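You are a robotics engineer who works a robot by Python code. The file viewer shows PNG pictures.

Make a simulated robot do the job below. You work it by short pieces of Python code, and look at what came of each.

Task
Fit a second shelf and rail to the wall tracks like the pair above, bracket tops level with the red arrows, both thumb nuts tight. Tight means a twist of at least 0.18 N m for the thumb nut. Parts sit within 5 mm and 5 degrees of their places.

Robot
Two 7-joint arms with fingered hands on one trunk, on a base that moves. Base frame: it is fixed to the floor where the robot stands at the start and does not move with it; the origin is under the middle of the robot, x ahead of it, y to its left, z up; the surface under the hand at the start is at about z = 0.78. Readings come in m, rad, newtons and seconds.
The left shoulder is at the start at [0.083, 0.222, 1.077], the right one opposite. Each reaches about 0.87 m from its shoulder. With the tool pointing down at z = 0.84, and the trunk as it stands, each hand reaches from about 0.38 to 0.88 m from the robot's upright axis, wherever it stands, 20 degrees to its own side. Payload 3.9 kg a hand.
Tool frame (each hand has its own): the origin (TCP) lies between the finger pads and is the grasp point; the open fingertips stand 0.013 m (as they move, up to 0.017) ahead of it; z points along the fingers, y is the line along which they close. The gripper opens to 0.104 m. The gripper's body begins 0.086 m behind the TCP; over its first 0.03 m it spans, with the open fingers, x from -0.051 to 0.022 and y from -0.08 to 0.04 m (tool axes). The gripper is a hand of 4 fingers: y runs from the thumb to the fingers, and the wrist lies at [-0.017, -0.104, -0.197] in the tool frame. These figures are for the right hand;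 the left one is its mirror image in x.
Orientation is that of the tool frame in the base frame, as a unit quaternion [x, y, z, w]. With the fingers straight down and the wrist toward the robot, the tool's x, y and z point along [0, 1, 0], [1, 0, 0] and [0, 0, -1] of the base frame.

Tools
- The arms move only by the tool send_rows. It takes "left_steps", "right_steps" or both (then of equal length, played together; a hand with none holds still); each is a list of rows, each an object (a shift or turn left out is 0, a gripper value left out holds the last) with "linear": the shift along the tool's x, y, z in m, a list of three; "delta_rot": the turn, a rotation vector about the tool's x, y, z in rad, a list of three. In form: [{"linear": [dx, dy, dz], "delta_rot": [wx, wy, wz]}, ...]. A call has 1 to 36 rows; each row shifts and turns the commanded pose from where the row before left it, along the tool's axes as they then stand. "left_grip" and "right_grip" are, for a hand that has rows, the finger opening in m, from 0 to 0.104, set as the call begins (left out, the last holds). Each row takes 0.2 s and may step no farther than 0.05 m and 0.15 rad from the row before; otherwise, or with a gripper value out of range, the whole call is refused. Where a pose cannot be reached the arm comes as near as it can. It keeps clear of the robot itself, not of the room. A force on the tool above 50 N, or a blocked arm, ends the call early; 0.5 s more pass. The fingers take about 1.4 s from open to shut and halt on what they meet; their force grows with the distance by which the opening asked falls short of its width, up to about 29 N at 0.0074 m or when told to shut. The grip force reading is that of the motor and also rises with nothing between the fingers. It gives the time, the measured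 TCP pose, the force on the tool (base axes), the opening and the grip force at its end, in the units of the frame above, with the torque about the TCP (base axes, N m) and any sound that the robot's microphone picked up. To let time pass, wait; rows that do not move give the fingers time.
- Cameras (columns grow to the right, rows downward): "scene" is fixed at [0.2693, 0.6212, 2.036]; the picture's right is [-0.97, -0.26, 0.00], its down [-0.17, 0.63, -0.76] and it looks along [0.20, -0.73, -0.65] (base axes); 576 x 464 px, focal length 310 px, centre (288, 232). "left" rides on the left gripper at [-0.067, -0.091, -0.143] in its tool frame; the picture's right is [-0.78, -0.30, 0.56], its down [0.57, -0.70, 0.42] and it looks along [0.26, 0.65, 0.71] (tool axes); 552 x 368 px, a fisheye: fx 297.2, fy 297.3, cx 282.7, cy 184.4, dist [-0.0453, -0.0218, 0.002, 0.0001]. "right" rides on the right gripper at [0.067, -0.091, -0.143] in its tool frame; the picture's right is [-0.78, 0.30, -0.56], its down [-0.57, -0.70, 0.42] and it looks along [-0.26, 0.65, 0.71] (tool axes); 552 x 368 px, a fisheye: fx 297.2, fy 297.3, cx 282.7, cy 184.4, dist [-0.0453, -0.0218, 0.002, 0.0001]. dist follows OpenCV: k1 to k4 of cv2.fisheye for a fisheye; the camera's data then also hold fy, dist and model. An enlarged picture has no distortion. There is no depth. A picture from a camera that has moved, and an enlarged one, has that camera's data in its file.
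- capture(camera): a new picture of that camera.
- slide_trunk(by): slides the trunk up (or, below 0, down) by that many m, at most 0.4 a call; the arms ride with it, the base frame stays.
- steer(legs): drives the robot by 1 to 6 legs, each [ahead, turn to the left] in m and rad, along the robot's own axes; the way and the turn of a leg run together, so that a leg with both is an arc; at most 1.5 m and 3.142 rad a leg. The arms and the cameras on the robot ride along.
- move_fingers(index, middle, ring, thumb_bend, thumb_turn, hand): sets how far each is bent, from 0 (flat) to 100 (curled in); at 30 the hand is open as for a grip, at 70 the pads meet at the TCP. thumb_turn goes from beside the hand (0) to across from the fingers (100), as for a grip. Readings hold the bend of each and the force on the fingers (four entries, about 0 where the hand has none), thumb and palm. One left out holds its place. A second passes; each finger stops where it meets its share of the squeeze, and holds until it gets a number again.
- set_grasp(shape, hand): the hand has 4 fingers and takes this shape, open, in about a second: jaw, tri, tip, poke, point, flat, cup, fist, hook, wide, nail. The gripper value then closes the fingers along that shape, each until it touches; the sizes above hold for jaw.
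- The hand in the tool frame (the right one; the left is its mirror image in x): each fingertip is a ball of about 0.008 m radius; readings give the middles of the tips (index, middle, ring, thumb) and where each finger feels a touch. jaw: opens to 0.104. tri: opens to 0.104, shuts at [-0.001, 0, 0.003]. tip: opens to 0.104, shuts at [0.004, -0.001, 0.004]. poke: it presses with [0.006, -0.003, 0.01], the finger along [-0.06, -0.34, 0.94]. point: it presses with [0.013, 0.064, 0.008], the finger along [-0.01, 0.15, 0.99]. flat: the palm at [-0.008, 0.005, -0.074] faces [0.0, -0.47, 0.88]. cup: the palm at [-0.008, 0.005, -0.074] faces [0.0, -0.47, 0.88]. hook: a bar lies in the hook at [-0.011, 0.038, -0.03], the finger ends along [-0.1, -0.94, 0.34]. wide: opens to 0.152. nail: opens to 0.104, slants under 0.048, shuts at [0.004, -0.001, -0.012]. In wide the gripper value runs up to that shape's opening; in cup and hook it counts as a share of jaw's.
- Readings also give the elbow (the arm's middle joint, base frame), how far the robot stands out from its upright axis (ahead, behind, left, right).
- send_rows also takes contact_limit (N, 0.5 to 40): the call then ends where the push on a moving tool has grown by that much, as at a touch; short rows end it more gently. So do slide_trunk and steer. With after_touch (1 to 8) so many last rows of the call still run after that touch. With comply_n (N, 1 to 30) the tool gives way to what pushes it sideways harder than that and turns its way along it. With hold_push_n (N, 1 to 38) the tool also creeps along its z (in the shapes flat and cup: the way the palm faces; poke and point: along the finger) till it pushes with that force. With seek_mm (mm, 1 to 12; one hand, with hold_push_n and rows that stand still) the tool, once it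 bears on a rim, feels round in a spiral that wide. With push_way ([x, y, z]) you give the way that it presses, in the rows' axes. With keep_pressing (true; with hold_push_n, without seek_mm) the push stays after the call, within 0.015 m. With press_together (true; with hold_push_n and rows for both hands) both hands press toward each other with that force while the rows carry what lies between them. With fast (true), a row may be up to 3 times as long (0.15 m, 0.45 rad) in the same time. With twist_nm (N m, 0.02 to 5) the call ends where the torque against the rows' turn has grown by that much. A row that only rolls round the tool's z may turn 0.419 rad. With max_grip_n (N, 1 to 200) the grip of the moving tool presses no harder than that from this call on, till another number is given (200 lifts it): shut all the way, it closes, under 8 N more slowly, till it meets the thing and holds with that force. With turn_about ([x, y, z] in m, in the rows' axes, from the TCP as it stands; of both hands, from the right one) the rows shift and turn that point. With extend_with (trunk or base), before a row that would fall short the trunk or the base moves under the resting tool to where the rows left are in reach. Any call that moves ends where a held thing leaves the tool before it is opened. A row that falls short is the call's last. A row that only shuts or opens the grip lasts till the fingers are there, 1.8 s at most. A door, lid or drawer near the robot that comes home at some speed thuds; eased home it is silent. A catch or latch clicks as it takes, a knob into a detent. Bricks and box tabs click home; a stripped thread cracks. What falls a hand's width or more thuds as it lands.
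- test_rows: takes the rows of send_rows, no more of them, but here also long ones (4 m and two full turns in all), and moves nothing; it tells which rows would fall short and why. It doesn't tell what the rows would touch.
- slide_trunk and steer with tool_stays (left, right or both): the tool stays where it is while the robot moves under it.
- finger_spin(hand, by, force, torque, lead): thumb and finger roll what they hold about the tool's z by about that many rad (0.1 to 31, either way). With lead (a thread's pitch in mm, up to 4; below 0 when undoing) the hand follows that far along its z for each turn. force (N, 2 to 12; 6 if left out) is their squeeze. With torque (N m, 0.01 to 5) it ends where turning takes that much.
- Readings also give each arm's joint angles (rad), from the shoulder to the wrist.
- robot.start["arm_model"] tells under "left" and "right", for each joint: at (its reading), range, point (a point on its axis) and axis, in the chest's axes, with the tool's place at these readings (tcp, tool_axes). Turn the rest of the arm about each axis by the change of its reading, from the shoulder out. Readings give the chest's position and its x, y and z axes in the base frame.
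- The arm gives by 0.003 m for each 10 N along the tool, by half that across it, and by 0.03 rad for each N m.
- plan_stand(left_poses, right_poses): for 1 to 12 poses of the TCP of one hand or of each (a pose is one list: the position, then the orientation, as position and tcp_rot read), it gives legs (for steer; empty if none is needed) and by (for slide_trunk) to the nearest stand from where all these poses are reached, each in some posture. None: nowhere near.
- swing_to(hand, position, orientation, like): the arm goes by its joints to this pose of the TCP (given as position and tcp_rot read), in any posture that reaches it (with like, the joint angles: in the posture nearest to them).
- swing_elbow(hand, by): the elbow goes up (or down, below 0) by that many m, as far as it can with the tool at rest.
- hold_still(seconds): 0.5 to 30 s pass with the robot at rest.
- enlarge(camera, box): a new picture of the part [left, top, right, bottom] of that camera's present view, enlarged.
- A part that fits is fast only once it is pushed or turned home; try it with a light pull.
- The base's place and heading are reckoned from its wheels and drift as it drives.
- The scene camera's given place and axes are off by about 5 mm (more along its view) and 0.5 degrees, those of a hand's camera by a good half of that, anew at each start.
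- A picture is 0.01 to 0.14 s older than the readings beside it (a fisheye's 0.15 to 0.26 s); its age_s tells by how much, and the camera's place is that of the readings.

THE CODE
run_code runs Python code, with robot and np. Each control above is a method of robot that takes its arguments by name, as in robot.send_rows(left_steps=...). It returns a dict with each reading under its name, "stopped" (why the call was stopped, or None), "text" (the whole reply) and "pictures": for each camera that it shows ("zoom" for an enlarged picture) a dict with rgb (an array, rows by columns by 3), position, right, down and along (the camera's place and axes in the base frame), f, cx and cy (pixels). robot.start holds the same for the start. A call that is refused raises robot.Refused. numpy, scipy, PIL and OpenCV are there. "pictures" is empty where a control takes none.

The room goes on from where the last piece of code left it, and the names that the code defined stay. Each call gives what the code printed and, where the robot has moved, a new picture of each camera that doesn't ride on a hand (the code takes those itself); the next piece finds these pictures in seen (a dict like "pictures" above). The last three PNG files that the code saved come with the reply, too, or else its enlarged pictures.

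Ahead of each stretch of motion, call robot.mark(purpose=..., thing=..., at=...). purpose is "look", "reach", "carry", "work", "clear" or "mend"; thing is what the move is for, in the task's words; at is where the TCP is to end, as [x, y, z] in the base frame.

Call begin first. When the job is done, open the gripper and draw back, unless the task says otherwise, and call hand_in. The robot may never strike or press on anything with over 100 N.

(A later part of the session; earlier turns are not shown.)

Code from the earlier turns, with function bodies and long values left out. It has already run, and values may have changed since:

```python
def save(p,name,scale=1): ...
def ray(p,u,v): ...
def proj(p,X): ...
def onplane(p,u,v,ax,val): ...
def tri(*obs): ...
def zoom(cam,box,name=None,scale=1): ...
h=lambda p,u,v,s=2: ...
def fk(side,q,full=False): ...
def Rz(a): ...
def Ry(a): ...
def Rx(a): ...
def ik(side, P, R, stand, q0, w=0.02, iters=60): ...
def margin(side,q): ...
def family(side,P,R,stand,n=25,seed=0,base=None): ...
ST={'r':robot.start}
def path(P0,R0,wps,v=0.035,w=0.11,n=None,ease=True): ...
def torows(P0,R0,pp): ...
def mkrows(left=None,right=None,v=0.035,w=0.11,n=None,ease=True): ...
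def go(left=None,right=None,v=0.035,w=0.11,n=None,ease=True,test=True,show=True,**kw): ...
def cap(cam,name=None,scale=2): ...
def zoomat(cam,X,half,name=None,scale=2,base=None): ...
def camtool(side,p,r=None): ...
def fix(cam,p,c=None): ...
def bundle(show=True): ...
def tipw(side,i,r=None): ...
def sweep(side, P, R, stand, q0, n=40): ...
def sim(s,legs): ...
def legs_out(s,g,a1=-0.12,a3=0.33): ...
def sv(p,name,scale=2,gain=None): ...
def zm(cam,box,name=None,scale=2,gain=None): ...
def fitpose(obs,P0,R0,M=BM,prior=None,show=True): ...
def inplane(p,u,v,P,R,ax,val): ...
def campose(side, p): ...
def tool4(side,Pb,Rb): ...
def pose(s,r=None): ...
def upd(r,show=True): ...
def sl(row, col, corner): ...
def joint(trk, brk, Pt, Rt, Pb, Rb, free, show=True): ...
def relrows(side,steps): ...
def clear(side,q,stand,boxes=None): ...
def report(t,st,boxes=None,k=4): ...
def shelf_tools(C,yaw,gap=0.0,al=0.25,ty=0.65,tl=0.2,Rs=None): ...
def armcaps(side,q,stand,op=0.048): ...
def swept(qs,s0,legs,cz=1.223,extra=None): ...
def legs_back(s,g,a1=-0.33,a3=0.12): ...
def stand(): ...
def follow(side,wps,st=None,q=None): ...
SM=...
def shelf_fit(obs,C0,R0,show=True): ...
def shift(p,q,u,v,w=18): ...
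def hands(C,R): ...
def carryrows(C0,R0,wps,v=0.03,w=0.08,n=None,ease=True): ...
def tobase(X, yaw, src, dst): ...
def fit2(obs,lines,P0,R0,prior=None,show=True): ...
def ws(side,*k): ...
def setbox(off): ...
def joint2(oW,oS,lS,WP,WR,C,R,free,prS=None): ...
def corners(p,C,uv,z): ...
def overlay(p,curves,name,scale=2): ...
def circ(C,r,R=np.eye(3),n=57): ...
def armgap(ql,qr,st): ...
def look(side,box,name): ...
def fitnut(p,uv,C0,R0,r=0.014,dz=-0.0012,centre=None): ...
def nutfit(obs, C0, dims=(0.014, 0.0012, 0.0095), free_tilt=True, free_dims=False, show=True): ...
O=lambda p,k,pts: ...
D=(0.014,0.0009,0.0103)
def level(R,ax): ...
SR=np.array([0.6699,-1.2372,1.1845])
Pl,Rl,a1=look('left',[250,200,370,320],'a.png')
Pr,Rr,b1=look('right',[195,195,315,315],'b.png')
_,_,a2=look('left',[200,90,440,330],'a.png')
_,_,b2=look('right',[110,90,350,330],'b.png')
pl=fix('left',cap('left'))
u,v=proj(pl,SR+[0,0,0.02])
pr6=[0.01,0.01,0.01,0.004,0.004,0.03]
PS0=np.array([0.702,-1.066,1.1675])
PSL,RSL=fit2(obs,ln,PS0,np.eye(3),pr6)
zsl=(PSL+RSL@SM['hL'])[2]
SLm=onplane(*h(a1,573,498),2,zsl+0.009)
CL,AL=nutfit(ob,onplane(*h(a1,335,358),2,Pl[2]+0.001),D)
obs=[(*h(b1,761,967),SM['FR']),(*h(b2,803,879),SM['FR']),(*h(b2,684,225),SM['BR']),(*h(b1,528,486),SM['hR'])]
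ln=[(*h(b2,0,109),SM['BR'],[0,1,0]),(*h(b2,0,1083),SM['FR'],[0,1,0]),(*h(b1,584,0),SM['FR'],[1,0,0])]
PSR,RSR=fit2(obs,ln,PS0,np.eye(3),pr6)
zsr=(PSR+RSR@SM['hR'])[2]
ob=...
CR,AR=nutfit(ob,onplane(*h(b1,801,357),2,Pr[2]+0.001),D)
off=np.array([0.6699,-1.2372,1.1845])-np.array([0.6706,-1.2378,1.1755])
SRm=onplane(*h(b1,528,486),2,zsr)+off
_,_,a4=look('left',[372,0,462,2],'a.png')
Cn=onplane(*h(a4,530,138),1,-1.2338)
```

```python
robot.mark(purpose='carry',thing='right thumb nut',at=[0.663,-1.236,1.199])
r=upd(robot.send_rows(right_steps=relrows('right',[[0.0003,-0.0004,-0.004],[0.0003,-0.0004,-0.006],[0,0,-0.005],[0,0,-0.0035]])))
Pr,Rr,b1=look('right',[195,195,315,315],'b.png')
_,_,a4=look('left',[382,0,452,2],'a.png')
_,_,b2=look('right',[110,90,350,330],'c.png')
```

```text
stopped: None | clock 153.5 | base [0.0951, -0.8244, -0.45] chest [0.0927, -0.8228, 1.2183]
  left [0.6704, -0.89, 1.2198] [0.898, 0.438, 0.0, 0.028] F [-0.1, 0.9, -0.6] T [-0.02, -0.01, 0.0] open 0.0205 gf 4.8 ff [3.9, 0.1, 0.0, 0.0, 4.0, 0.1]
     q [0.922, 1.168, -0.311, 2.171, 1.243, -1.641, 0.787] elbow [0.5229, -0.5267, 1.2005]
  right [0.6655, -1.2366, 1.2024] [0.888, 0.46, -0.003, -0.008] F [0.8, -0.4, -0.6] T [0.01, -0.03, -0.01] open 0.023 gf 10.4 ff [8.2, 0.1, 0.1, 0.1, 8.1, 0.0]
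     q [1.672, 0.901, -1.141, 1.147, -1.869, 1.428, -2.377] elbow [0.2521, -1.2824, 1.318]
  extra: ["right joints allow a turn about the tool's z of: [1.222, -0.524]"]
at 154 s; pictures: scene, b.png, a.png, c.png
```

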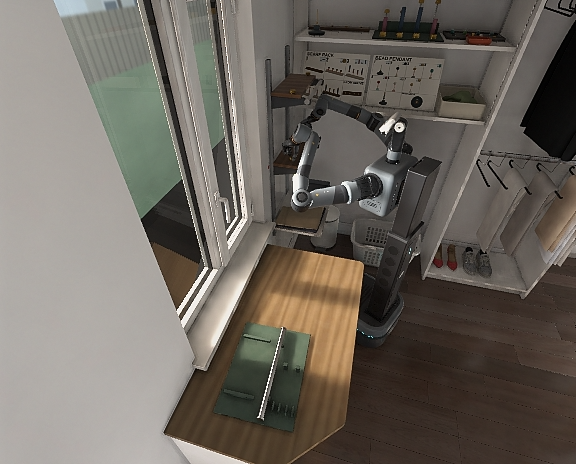

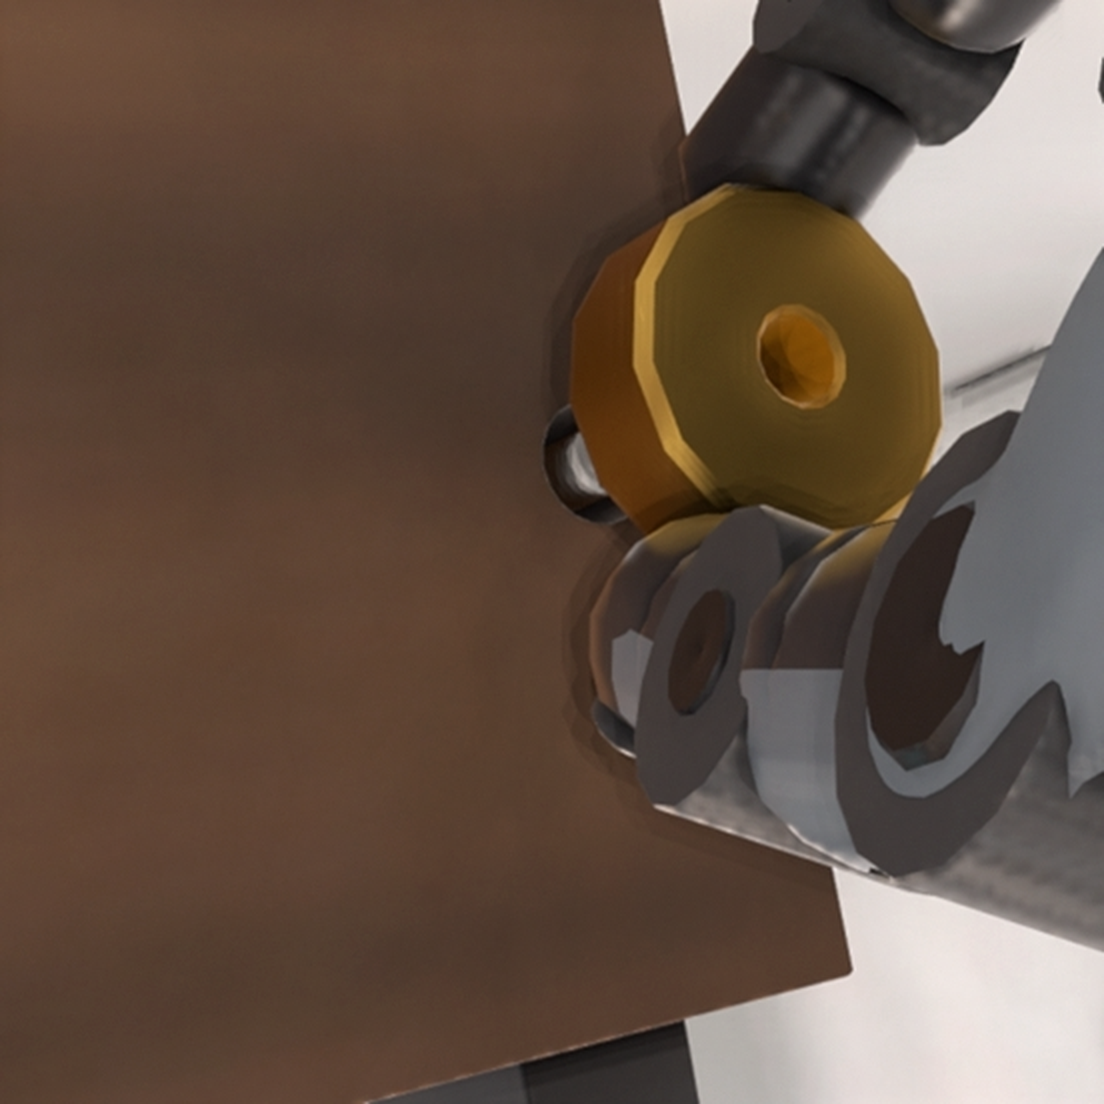

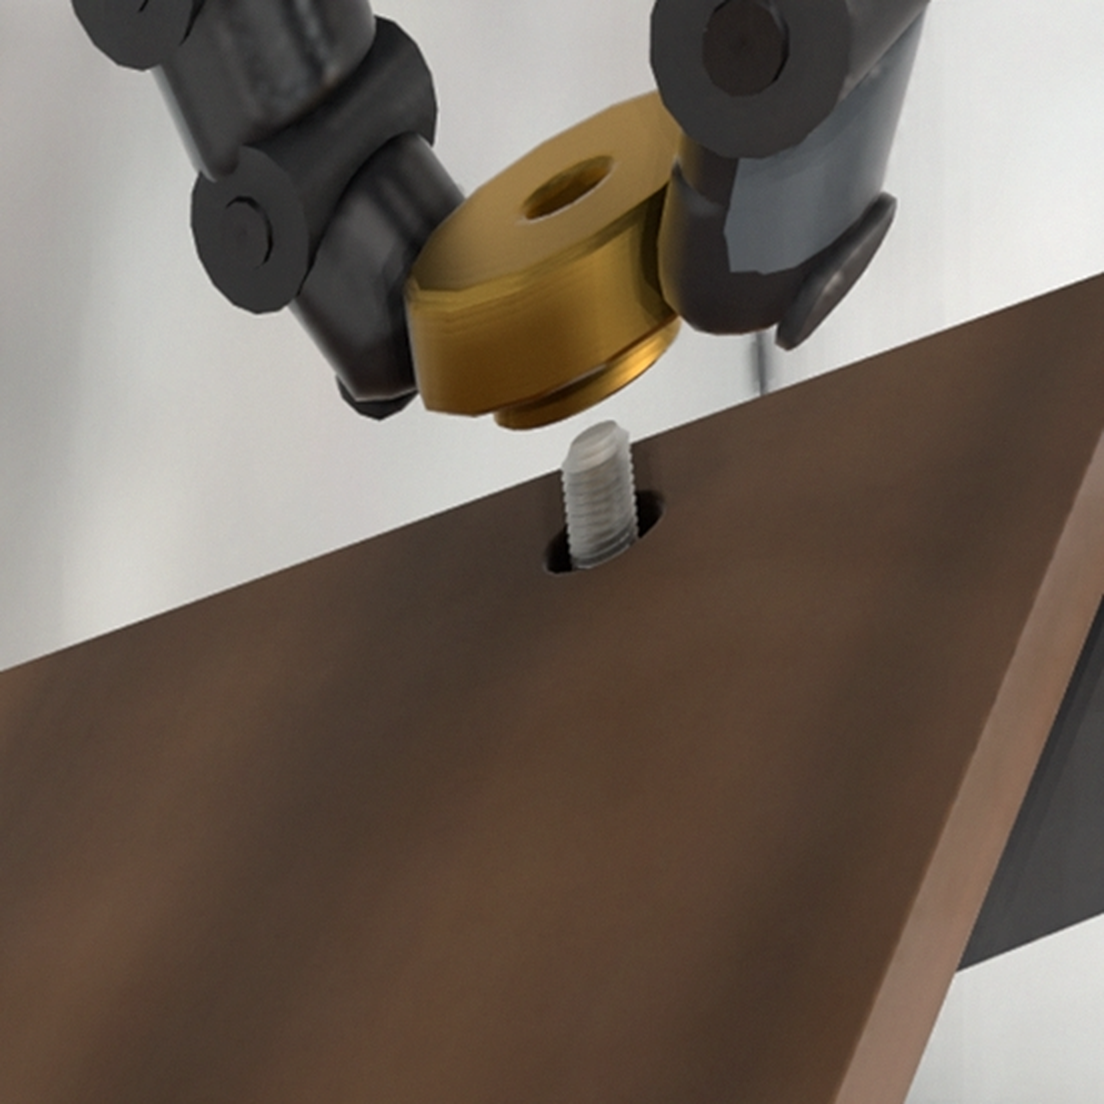

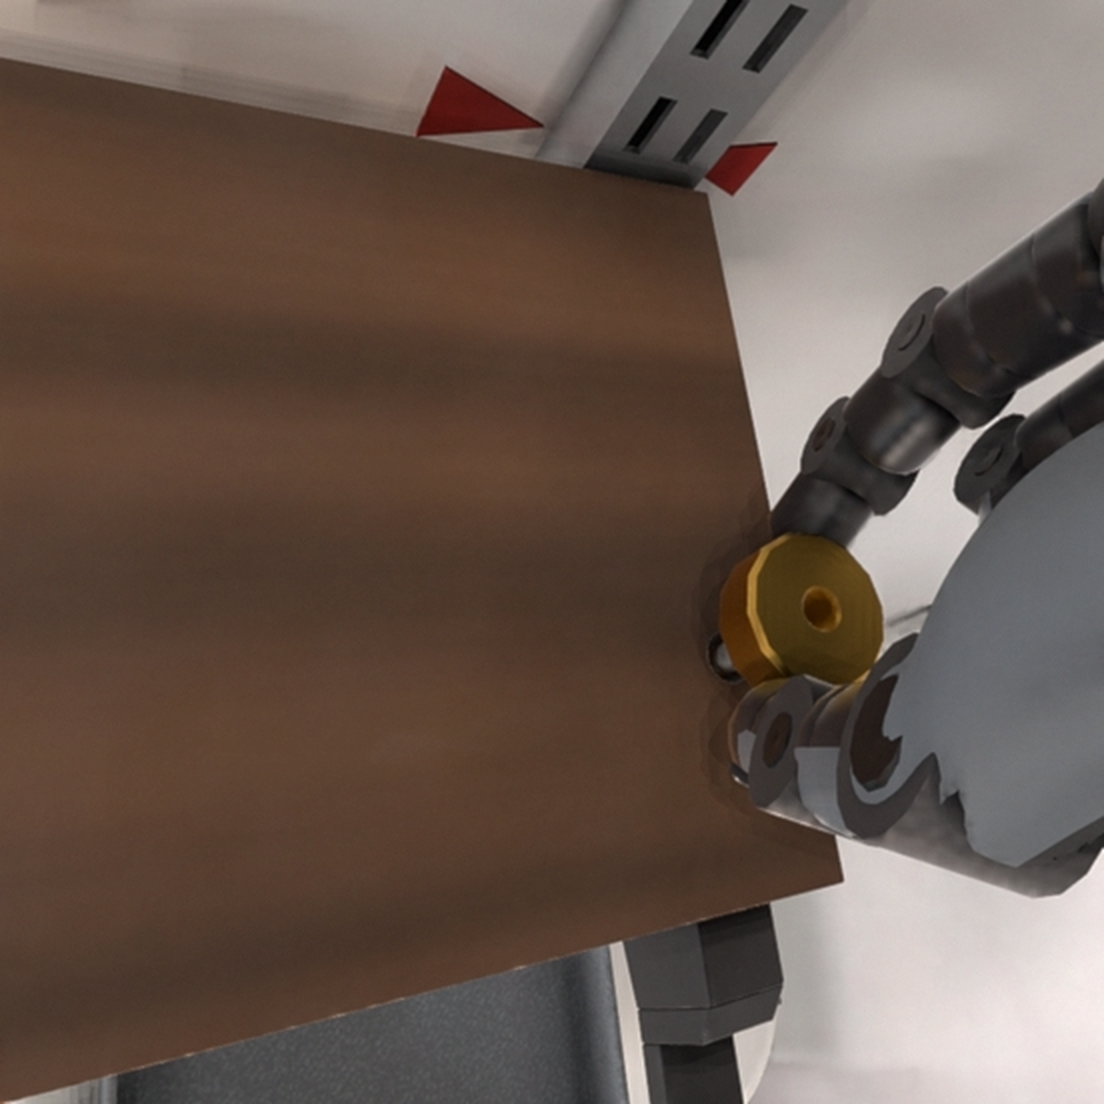

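```python
for nm,uv in (('nut top',(568,188)),('stud',(596,438)),('hole',(603,531)),('collar',(588,378))):
    print(nm,onplane(*h(a4,*uv),1,-1.235).round(4))
obs=[(*h(b1,852,971),SM['FR']),(*h(b2,843,881),SM['FR']),(*h(b2,708,194),SM['BR'])]
ln=[(*h(b2,0,59),SM['BR'],[0,1,0]),(*h(b2,8,1100),SM['FR'],[0,1,0]),(*h(b1,660,0),SM['FR'],[1,0,0])]
PSR,RSR=fit2(obs,ln,PS0,np.eye(3),pr6)
H=PSR+RSR@SM['hR']; print('hole',H.round(4))
CR=Pr+Rr@np.array([0.0027,0.0028,-0.0011]); print('nut top',CR.round(4),'stud-nut',(H+[-0.0004,-0.0001,0.009]-CR).round(4))
overlay(b1,[(circ(H,0.005),'red'),(circ(CR,0.0128),'red'),(np.array([CR,CR-[0,0,0.03]]),'cyan'),(np.array([H,H+[0,0,0.009]]),'white')],'a.png')
```

```text
nut top [ 0.6701 -1.235   1.2096]
stud [ 0.6699 -1.235   1.1874]
hole [ 0.6701 -1.235   1.1785]
collar [ 0.67  -1.235  1.193]
res mm [0.1 0.2 0.3] [ 0.2  0.  -0.1] sd [0.0004 0.0004 0.0007 0.0035 0.0035 0.0026] 
  -> [ 0.7023 -1.0649  1.1651] [-0.0018 -0.002   0.0049]
hole [ 0.6706 -1.2351  1.1733]
nut top [ 0.6711 -1.2351  1.2038] stud-nut [-0.0009 -0.0001 -0.0215]
at 154 s; pictures: a.png
```

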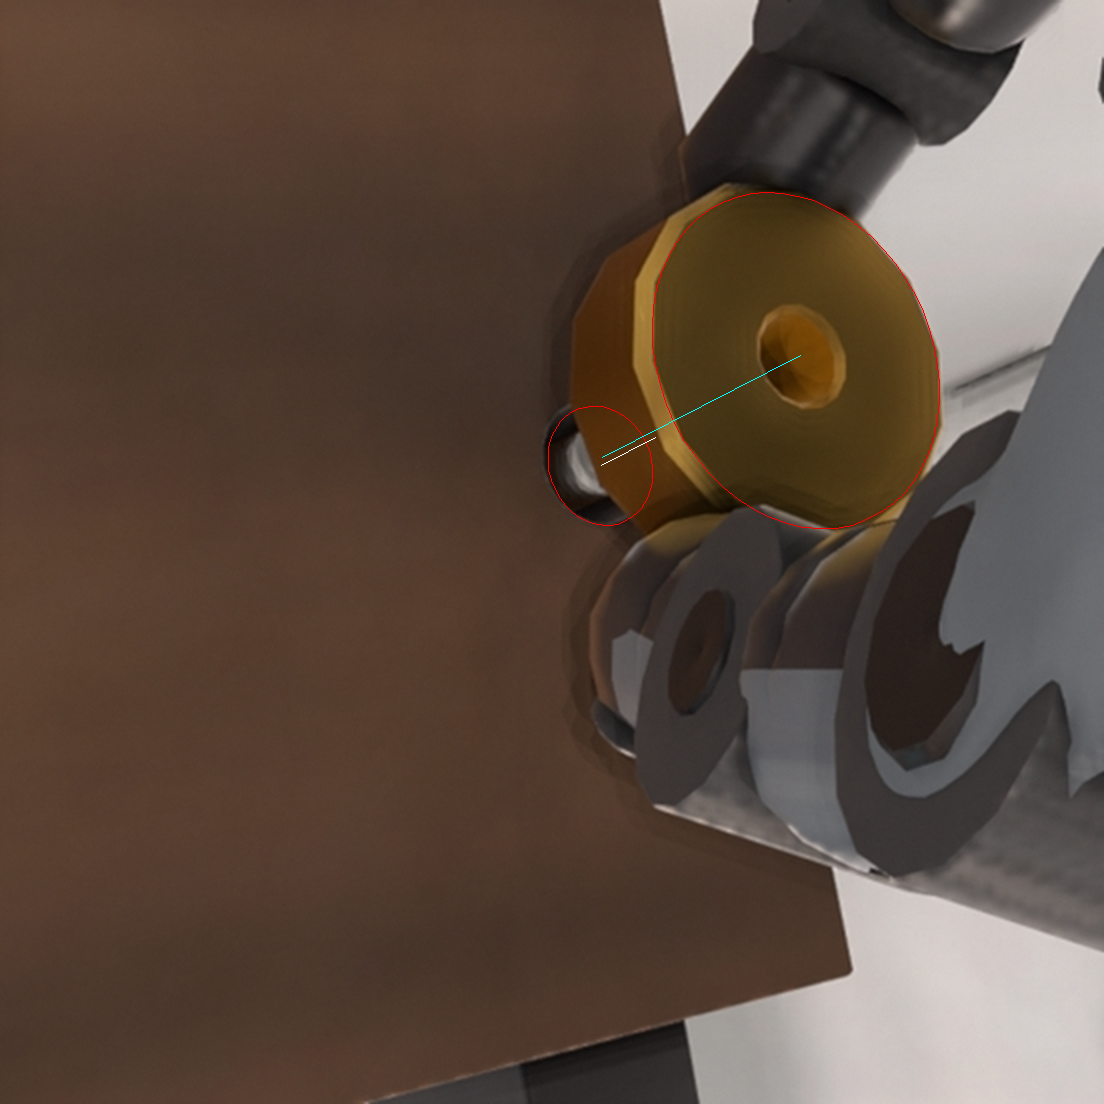

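```python
r=upd(robot.send_rows(right_steps=relrows('right',[[-0.0003,0,-0.002],[0,0,-0.002],[0,0,-0.0015]]+[[0,0,-0.001]]*7),contact_limit=2.5))
print(r['text'].split('\n')[-2:],r['right_touch'])
Pr,Rr,b1=look('right',[195,195,315,315],'b.png')
_,_,a4=look('left',[382,0,452,2],'a.png')
```

```text
stopped: stopped in row 8 (right hand): the force on the tool changed by as much as was asked; the commanded pose now lies on the row's line, as far along as the tool got | clock 155.7 | base [0.0951, -0.8244, -0.45] chest [0.0928, -0.8232, 1.2183]
  left [0.6705, -0.8906, 1.2197] [0.898, 0.439, 0.001, 0.028] F [0.3, 0.5, -0.3] T [-0.01, 0.01, 0.01] open 0.0205 gf 5.1 ff [4.0, 0.1, 0.0, 0.0, 4.1, 0.1]
     q [0.922, 1.168, -0.311, 2.171, 1.243, -1.641, 0.787] elbow [0.5229, -0.5267, 1.2005]
  right [0.6658, -1.2358, 1.1926] [0.888, 0.459, -0.003, -0.007] F [1.0, -2.2, 0.4] T [-0.02, -0.01, 0.0] open 0.023 gf 9.9 ff [9.2, 0.1, 0.0, 0.0, 8.3, 0.1]
     q [1.658, 0.904, -1.147, 1.162, -1.876, 1.414, -2.363] elbow [0.2529, -1.2812, 1.315]
  extra: ["right joints allow a turn about the tool's z of: [1.222, -0.524]", "stopped in row 8 (right hand): the force on the tool changed by as much as was asked; the commanded pose now lies on the row's line, as far along as the tool got"]
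['chest axes: [[0.8997, -0.4366, -0.0006], [0.4366, 0.8997, 0.0003], [0.0004, -0.0005, 1.0]]', "stopped in row 8 (right hand): the force on the tool changed by as much as was asked; the commanded pose now lies on the row's line, as far along as the tool got"] [[0.0075, 0.0137, 0.0042], None, None, [0.0017, -0.0144, 0.0029]]
at 156 s; pictures: scene, b.png, a.png
```

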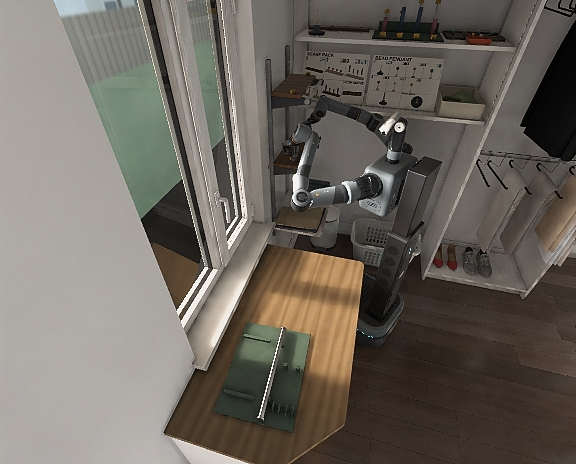

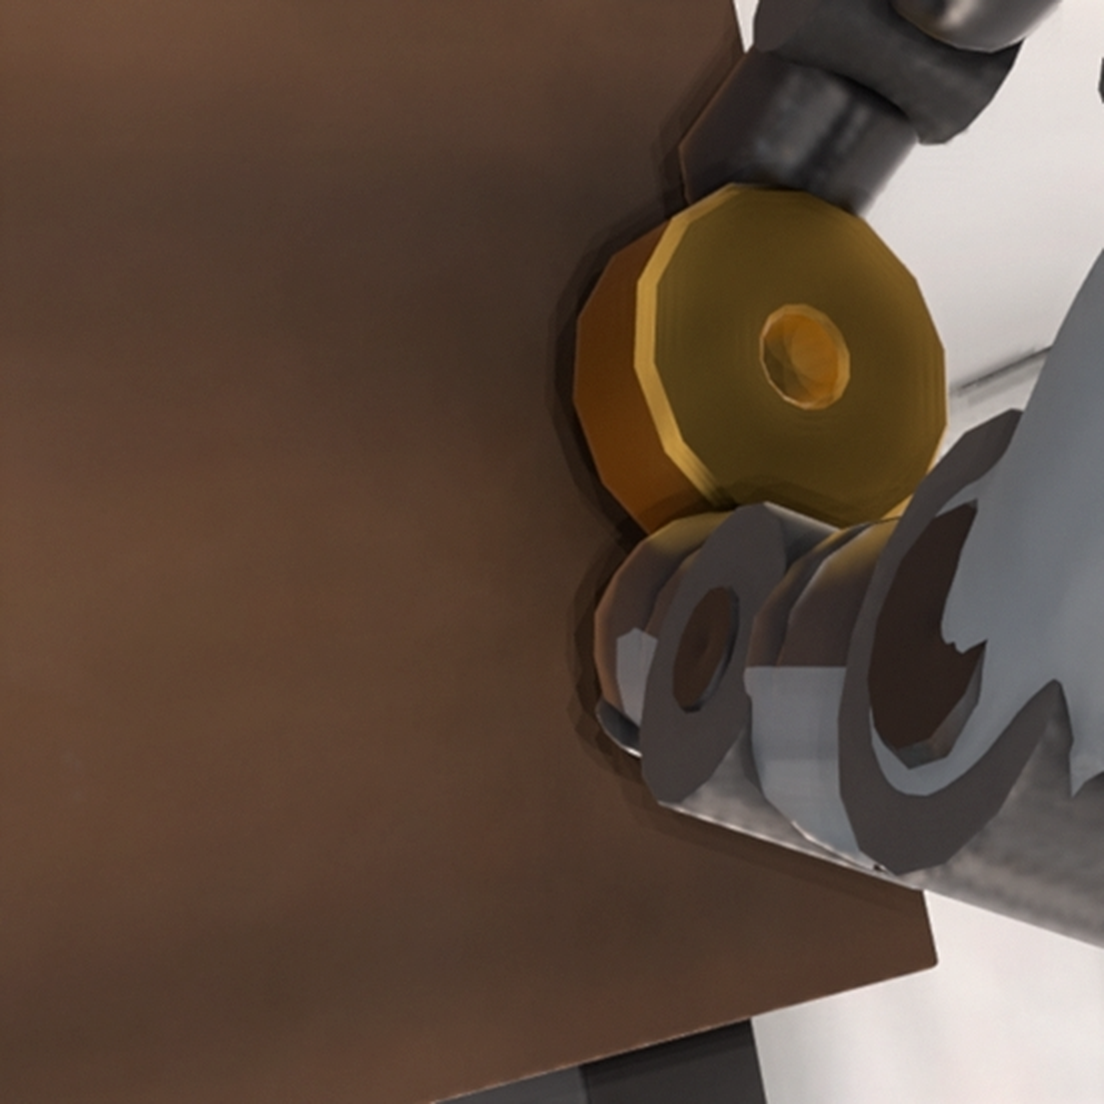

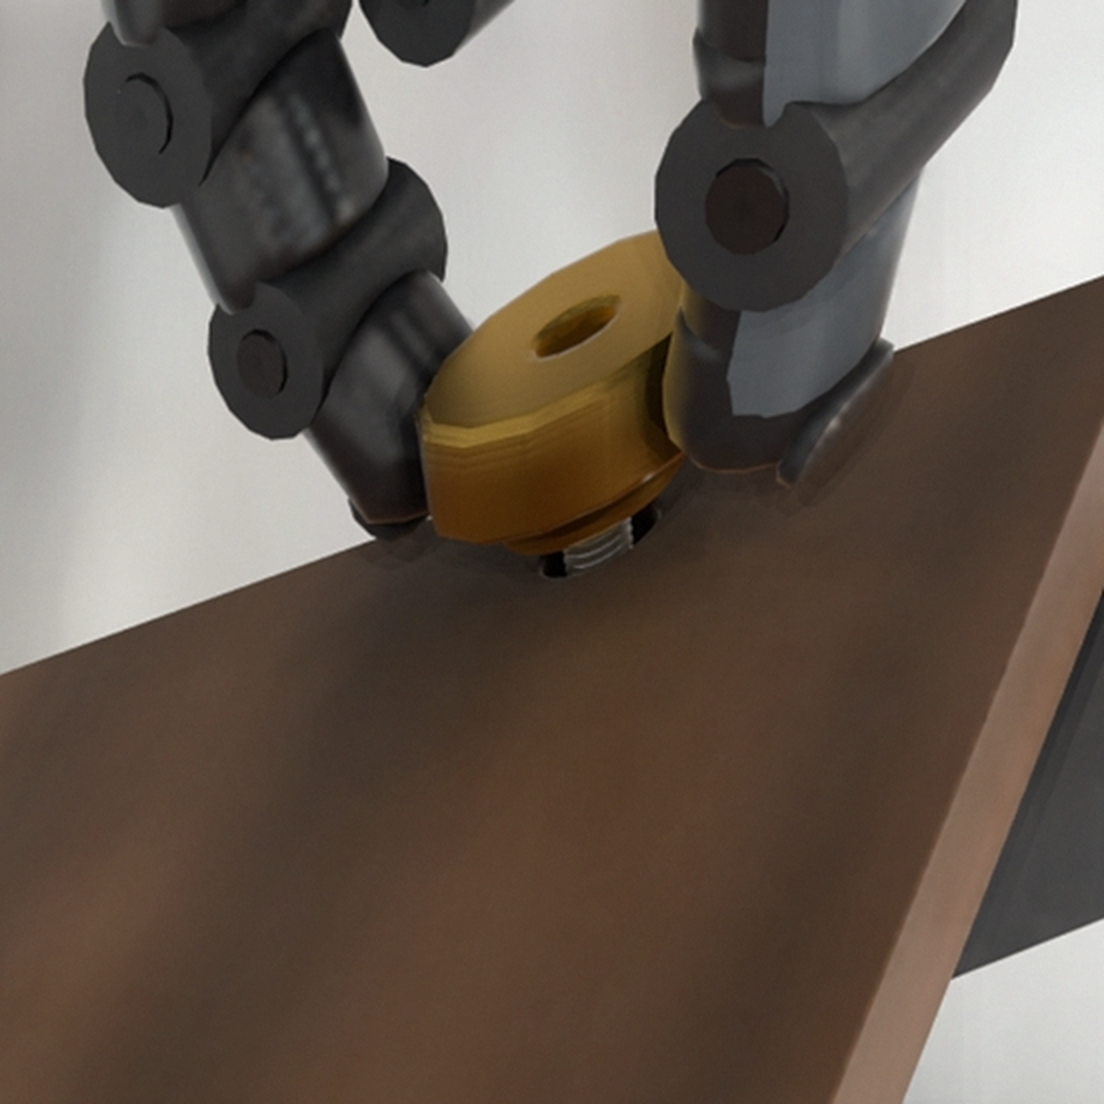

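```python
print('before',onplane(*h(a4,576,326),1,-1.235).round(4),onplane(*h(a4,600,534),1,-1.235).round(4))
robot.mark(purpose='work',thing='right thumb nut',at=[0.666,-1.236,1.19])
r=upd(robot.finger_spin(hand='right',by=6.3,lead=1.0,torque=0.1))
print(r['text'].split('\n')[-3:],r['right_fingertips'])
Pr,Rr,b1=look('right',[195,195,315,315],'b.png')
_,_,a4=look('left',[382,0,452,2],'a.png')
```

```text
before [ 0.6704 -1.235   1.1979] [ 0.6702 -1.235   1.1785]
stopped: None | clock 208.0 | base [0.0951, -0.8244, -0.45] chest [0.0926, -0.8228, 1.2183]
  left [0.6704, -0.89, 1.2199] [0.898, 0.438, 0.0, 0.028] F [-0.4, 0.4, -0.7] T [-0.01, -0.01, 0.0] open 0.0205 gf 4.7 ff [4.0, 0.1, 0.2, 0.0, 4.1, 0.0]
     q [0.922, 1.168, -0.311, 2.171, 1.243, -1.641, 0.787] elbow [0.5229, -0.5267, 1.2005]
  right [0.6695, -1.2349, 1.1928] [0.894, 0.448, 0.001, -0.015] F [0.8, 0.3, 0.3] T [0.0, -0.01, -0.02] open 0.033 gf 0.0 ff [0.0, 0.1, 0.0, 0.0, 0.0, 0.0]
     q [1.714, 0.901, -1.248, 1.136, -1.808, 1.375, -2.332] elbow [0.2513, -1.2744, 1.3255]
  extra: ['fingers rolled: 6.301', 'strokes: 7']
['chest axes: [[0.8997, -0.4364, -0.0002], [0.4364, 0.8997, -0.0001], [0.0003, 0.0, 1.0]]', 'fingers rolled: 6.301', 'strokes: 7'] [[0.0083, 0.0228, 0.0043], [-0.0113, -0.0044, -0.0457], [-0.03, -0.0071, -0.053], [0.0, -0.0247, 0.003]]
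at 208 s; pictures: scene, b.png, a.png
```

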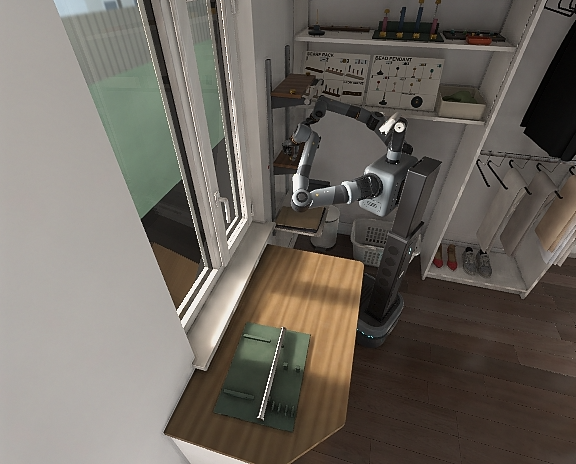

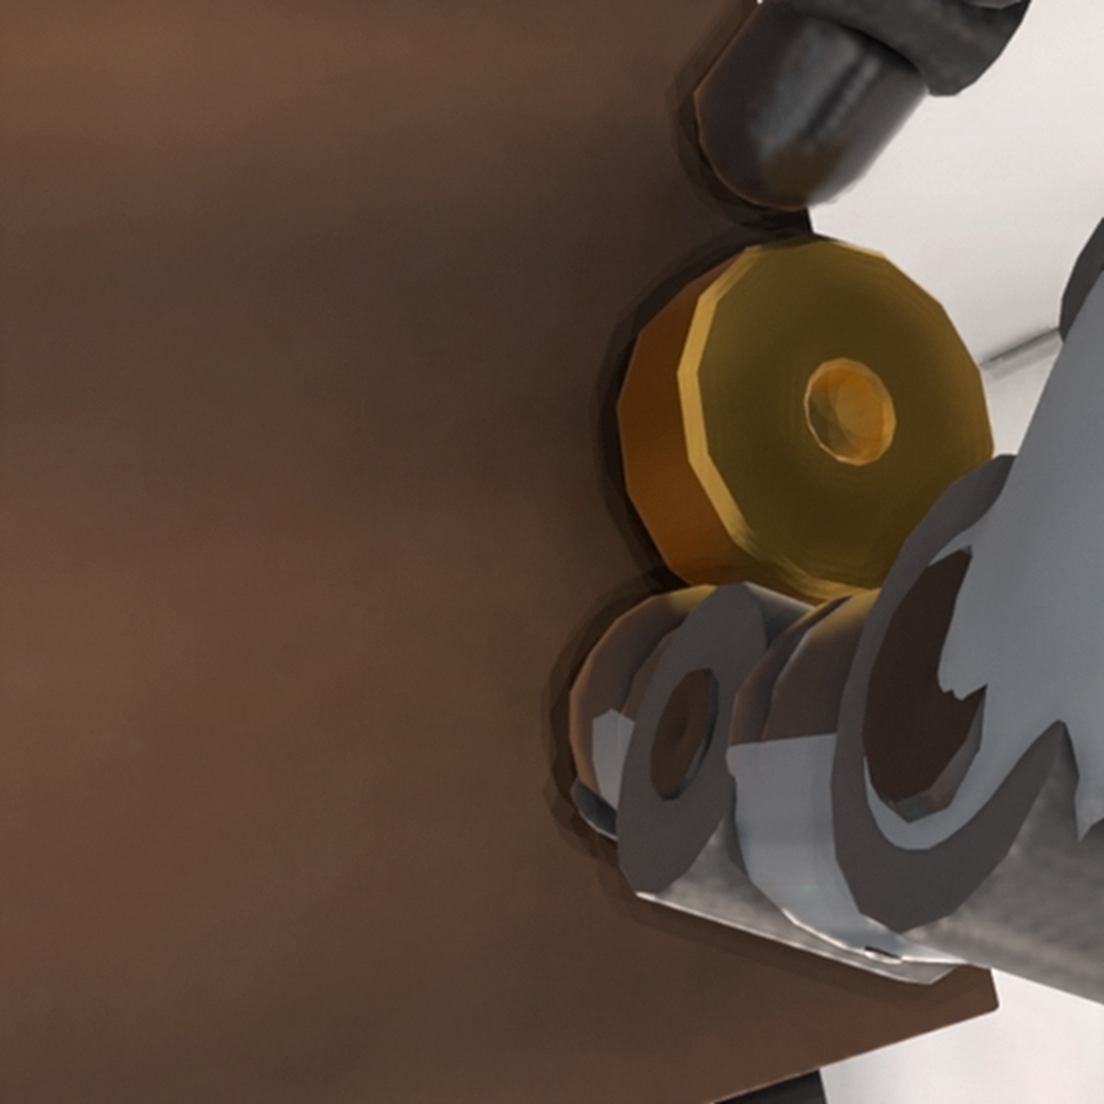

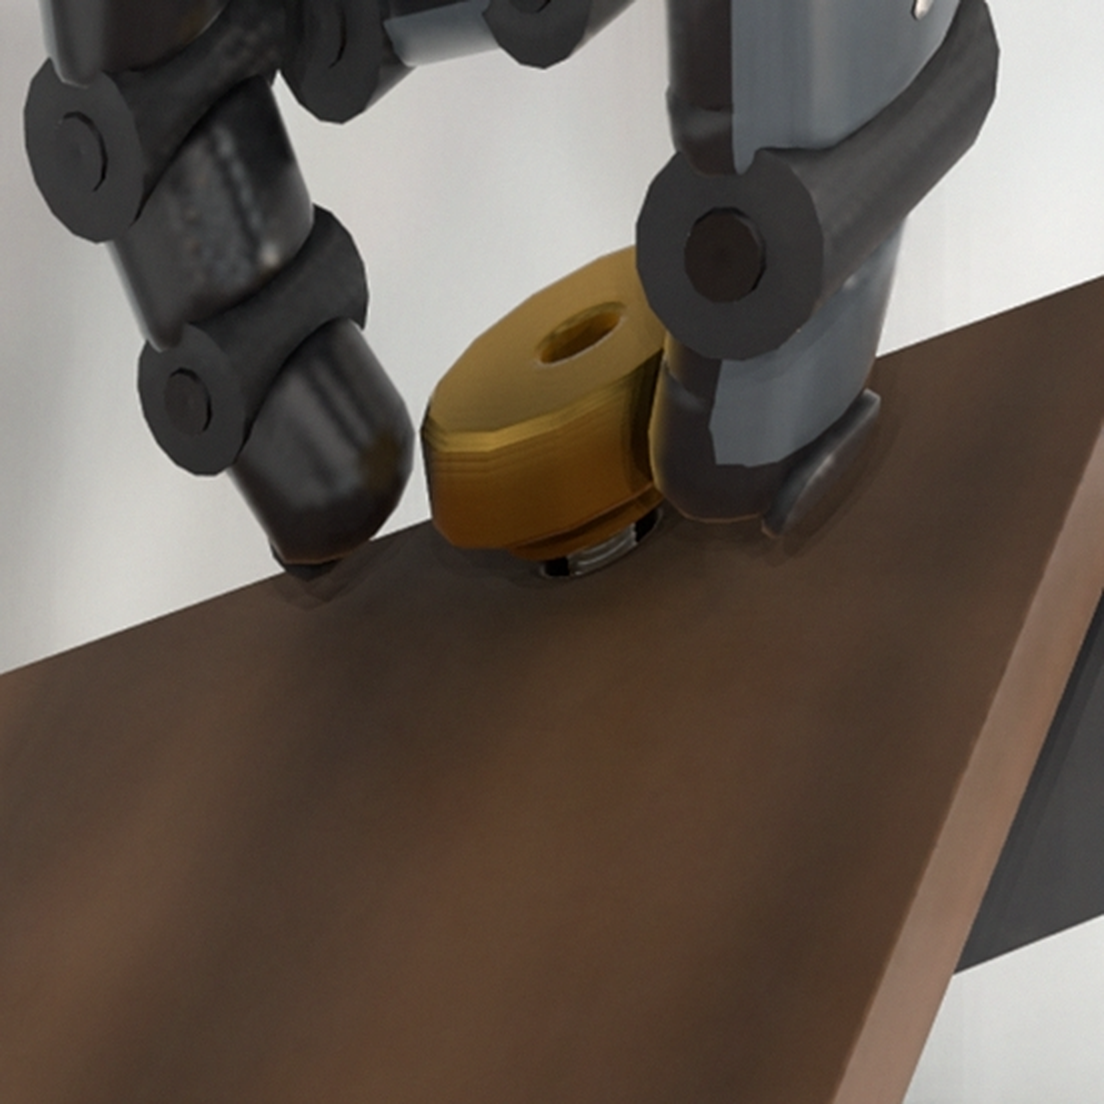

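```python
print('after',onplane(*h(a4,583,333),1,-1.235).round(4),onplane(*h(a4,601,534),1,-1.235).round(4))
ob=O(b1,'c',[(850,411)])+O(b1,'t',[(749,247),(698,298),(678,376),(689,462),(731,541),(814,236),(885,258),(948,310),(984,382)])+O(b1,'b',[(640,334),(618,408),(626,489),(668,566)])
CR,AR=nutfit(ob,onplane(*h(b1,850,411),2,Pr[2]+0.001),D); print('tool',(Rr.T@(CR-Pr)).round(4),(Rr.T@AR).round(3)); print(Pr,Rr[:,2])
Cn=onplane(*h(a4,583,333),1,-1.235)
overlay(a4,[(circ(Cn,0.0128),'red'),(circ(Cn-[0,0,0.0009],0.014),'blue'),(circ(Cn-[0,0,0.0103],0.014),'cyan'),(circ(Cn-[0,0,0.016],0.008),'white'),(np.array([Cn,Cn-[0,0,0.03]]),'red')],'a.png')
print(ST['r']['text'])
```

```text
after [ 0.67   -1.235   1.1971] [ 0.6702 -1.235   1.1784]
top [ 0.6698 -1.2346  1.1942] axis [0.002 0.021 1.   ] dims [0.0009 0.0103] res [0.22 0.31 0.23 0.21 0.19 0.14 0.25 0.09 0.33 0.26 0.13 0.09 0.21 0.22]
tool [-0.0018 -0.0001 -0.0027] [ 0.033 -0.036 -0.999]
[ 0.671  -1.2331  1.1915] [-0.0118  0.0271 -0.9996]
clock: 208.0
left_position: [0.6704, -0.89, 1.2199]
left_tcp_rot: [0.898, 0.438, 0.0, 0.028]
left_wrist_force: [-0.4, 0.4, -0.7]
left_mean force: [0.07, -0.22, -0.21]
left_ft_torque: [-0.01, -0.01, 0.0]
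left_opening: 0.0205
left_gripper_force: 4.7
left_shape: tip
left_bend: [62.0, 99.0, 100.0, 61.0, 100.0]
left_finger forces: [4.0, 0.1, 0.2, 0.0, 4.1, 0.0]
left_fingertips: [[-0.0079, 0.0183, 0.0047], [0.0104, -0.0028, -0.0551], [0.0298, -0.0054, -0.0626], [0.0005, -0.021, 0.0029]]
left_touch: [[-0.0088, 0.0124, 0.0049], -, -, [-0.0022, -0.0145, 0.0033]]
left_joint angles: [0.922, 1.168, -0.311, 2.171, 1.243, -1.641, 0.787]
left_elbow: [0.5229, -0.5267, 1.2005]
right_position: [0.6695, -1.2349, 1.1928]
right_tcp_rot: [0.894, 0.448, 0.001, -0.015]
right_wrist_force: [0.8, 0.3, 0.3]
right_mean force: [-0.1, 0.13, 0.28]
right_ft_torque: [0.0, -0.01, -0.02]
right_opening: 0.033
right_gripper_force: 0.0
right_shape: tip
right_bend: [58.0, 93.0, 95.0, 57.0, 100.0]
right_finger forces: [0.0, 0.1, 0.0, 0.0, 0.0, 0.0]
right_fingertips: [[0.0083, 0.0228, 0.0043], [-0.0113, -0.0044, -0.0457], [-0.03, -0.0071, -0.053], [0.0, -0.0247, 0.003]]
right_joint angles: [1.714, 0.901, -1.248, 1.136, -1.808, 1.375, -2.332]
right_elbow: [0.2513, -1.2744, 1.3255]
trunk travel left (down, up): [-0.671, 0.269]
robot x, y, heading: [0.0951, -0.8244, -0.45]
stands out: [0.75, 0.244, 0.531, 0.404]
chest position: [0.0926, -0.8228, 1.2183]
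chest axes: [[0.8997, -0.4364, -0.0002], [0.4364, 0.8997, -0.0001], [0.0003, 0.0, 1.0]]
fingers rolled: 6.301
strokes: 7
at 208 s; pictures: a.png
```

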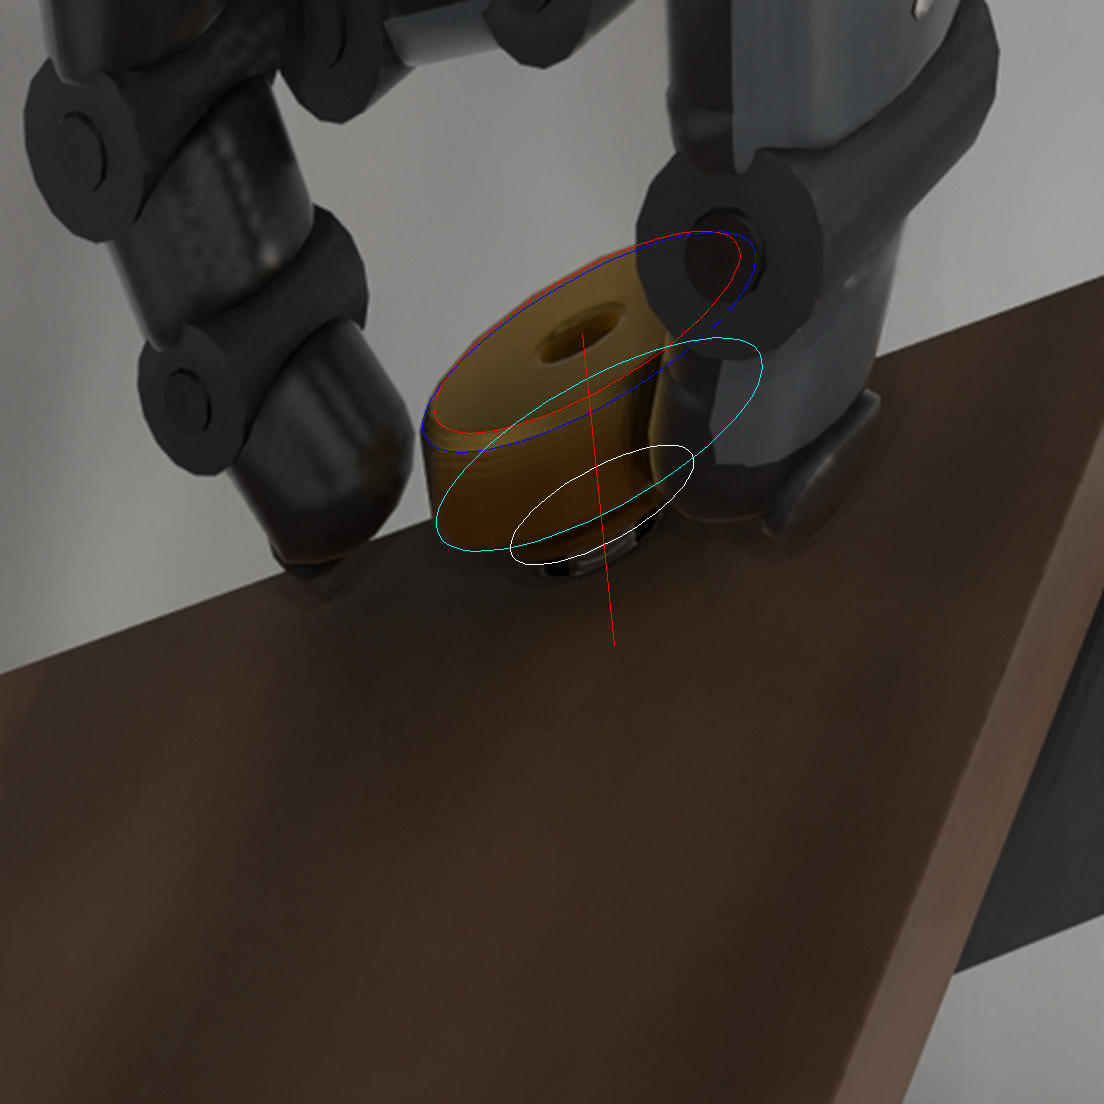

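```python
robot.mark(purpose='carry',thing='left thumb nut',at=[0.670,-0.891,1.195])
r=upd(robot.send_rows(left_steps=relrows('left',[[-0.0003,-0.0004,-0.004],[-0.0002,-0.0003,-0.006],[0,0,-0.004],[0,0,-0.003]])))
Pl,Rl,a1=look('left',[250,200,370,320],'a.png')
_,_,a2=look('left',[200,90,440,330],'b.png')
```

```text
stopped: None | clock 209.1 | base [0.0951, -0.8244, -0.45] chest [0.0926, -0.8228, 1.2183]
  left [0.6676, -0.8912, 1.2016] [0.898, 0.438, 0.0, 0.028] F [-0.6, -0.5, -1.1] T [0.0, -0.03, 0.06] open 0.0205 gf 4.4 ff [3.9, 0.0, 0.1, 0.0, 4.2, 0.1]
     q [0.874, 1.169, -0.316, 2.201, 1.213, -1.613, 0.798] elbow [0.5195, -0.5223, 1.1919]
  right [0.6695, -1.2349, 1.1928] [0.894, 0.448, 0.001, -0.015] F [-0.3, -1.2, -0.5] T [-0.01, 0.0, -0.02] open 0.033 gf 0.1 ff [0.1, 0.1, 0.0, 0.0, 0.1, 0.0]
     q [1.714, 0.902, -1.248, 1.136, -1.808, 1.375, -2.332] elbow [0.2513, -1.2744, 1.3255]
  extra: ["left joints allow a turn about the tool's z of: [3.491, -2.793]"]
at 209 s; pictures: scene, a.png, b.png
```

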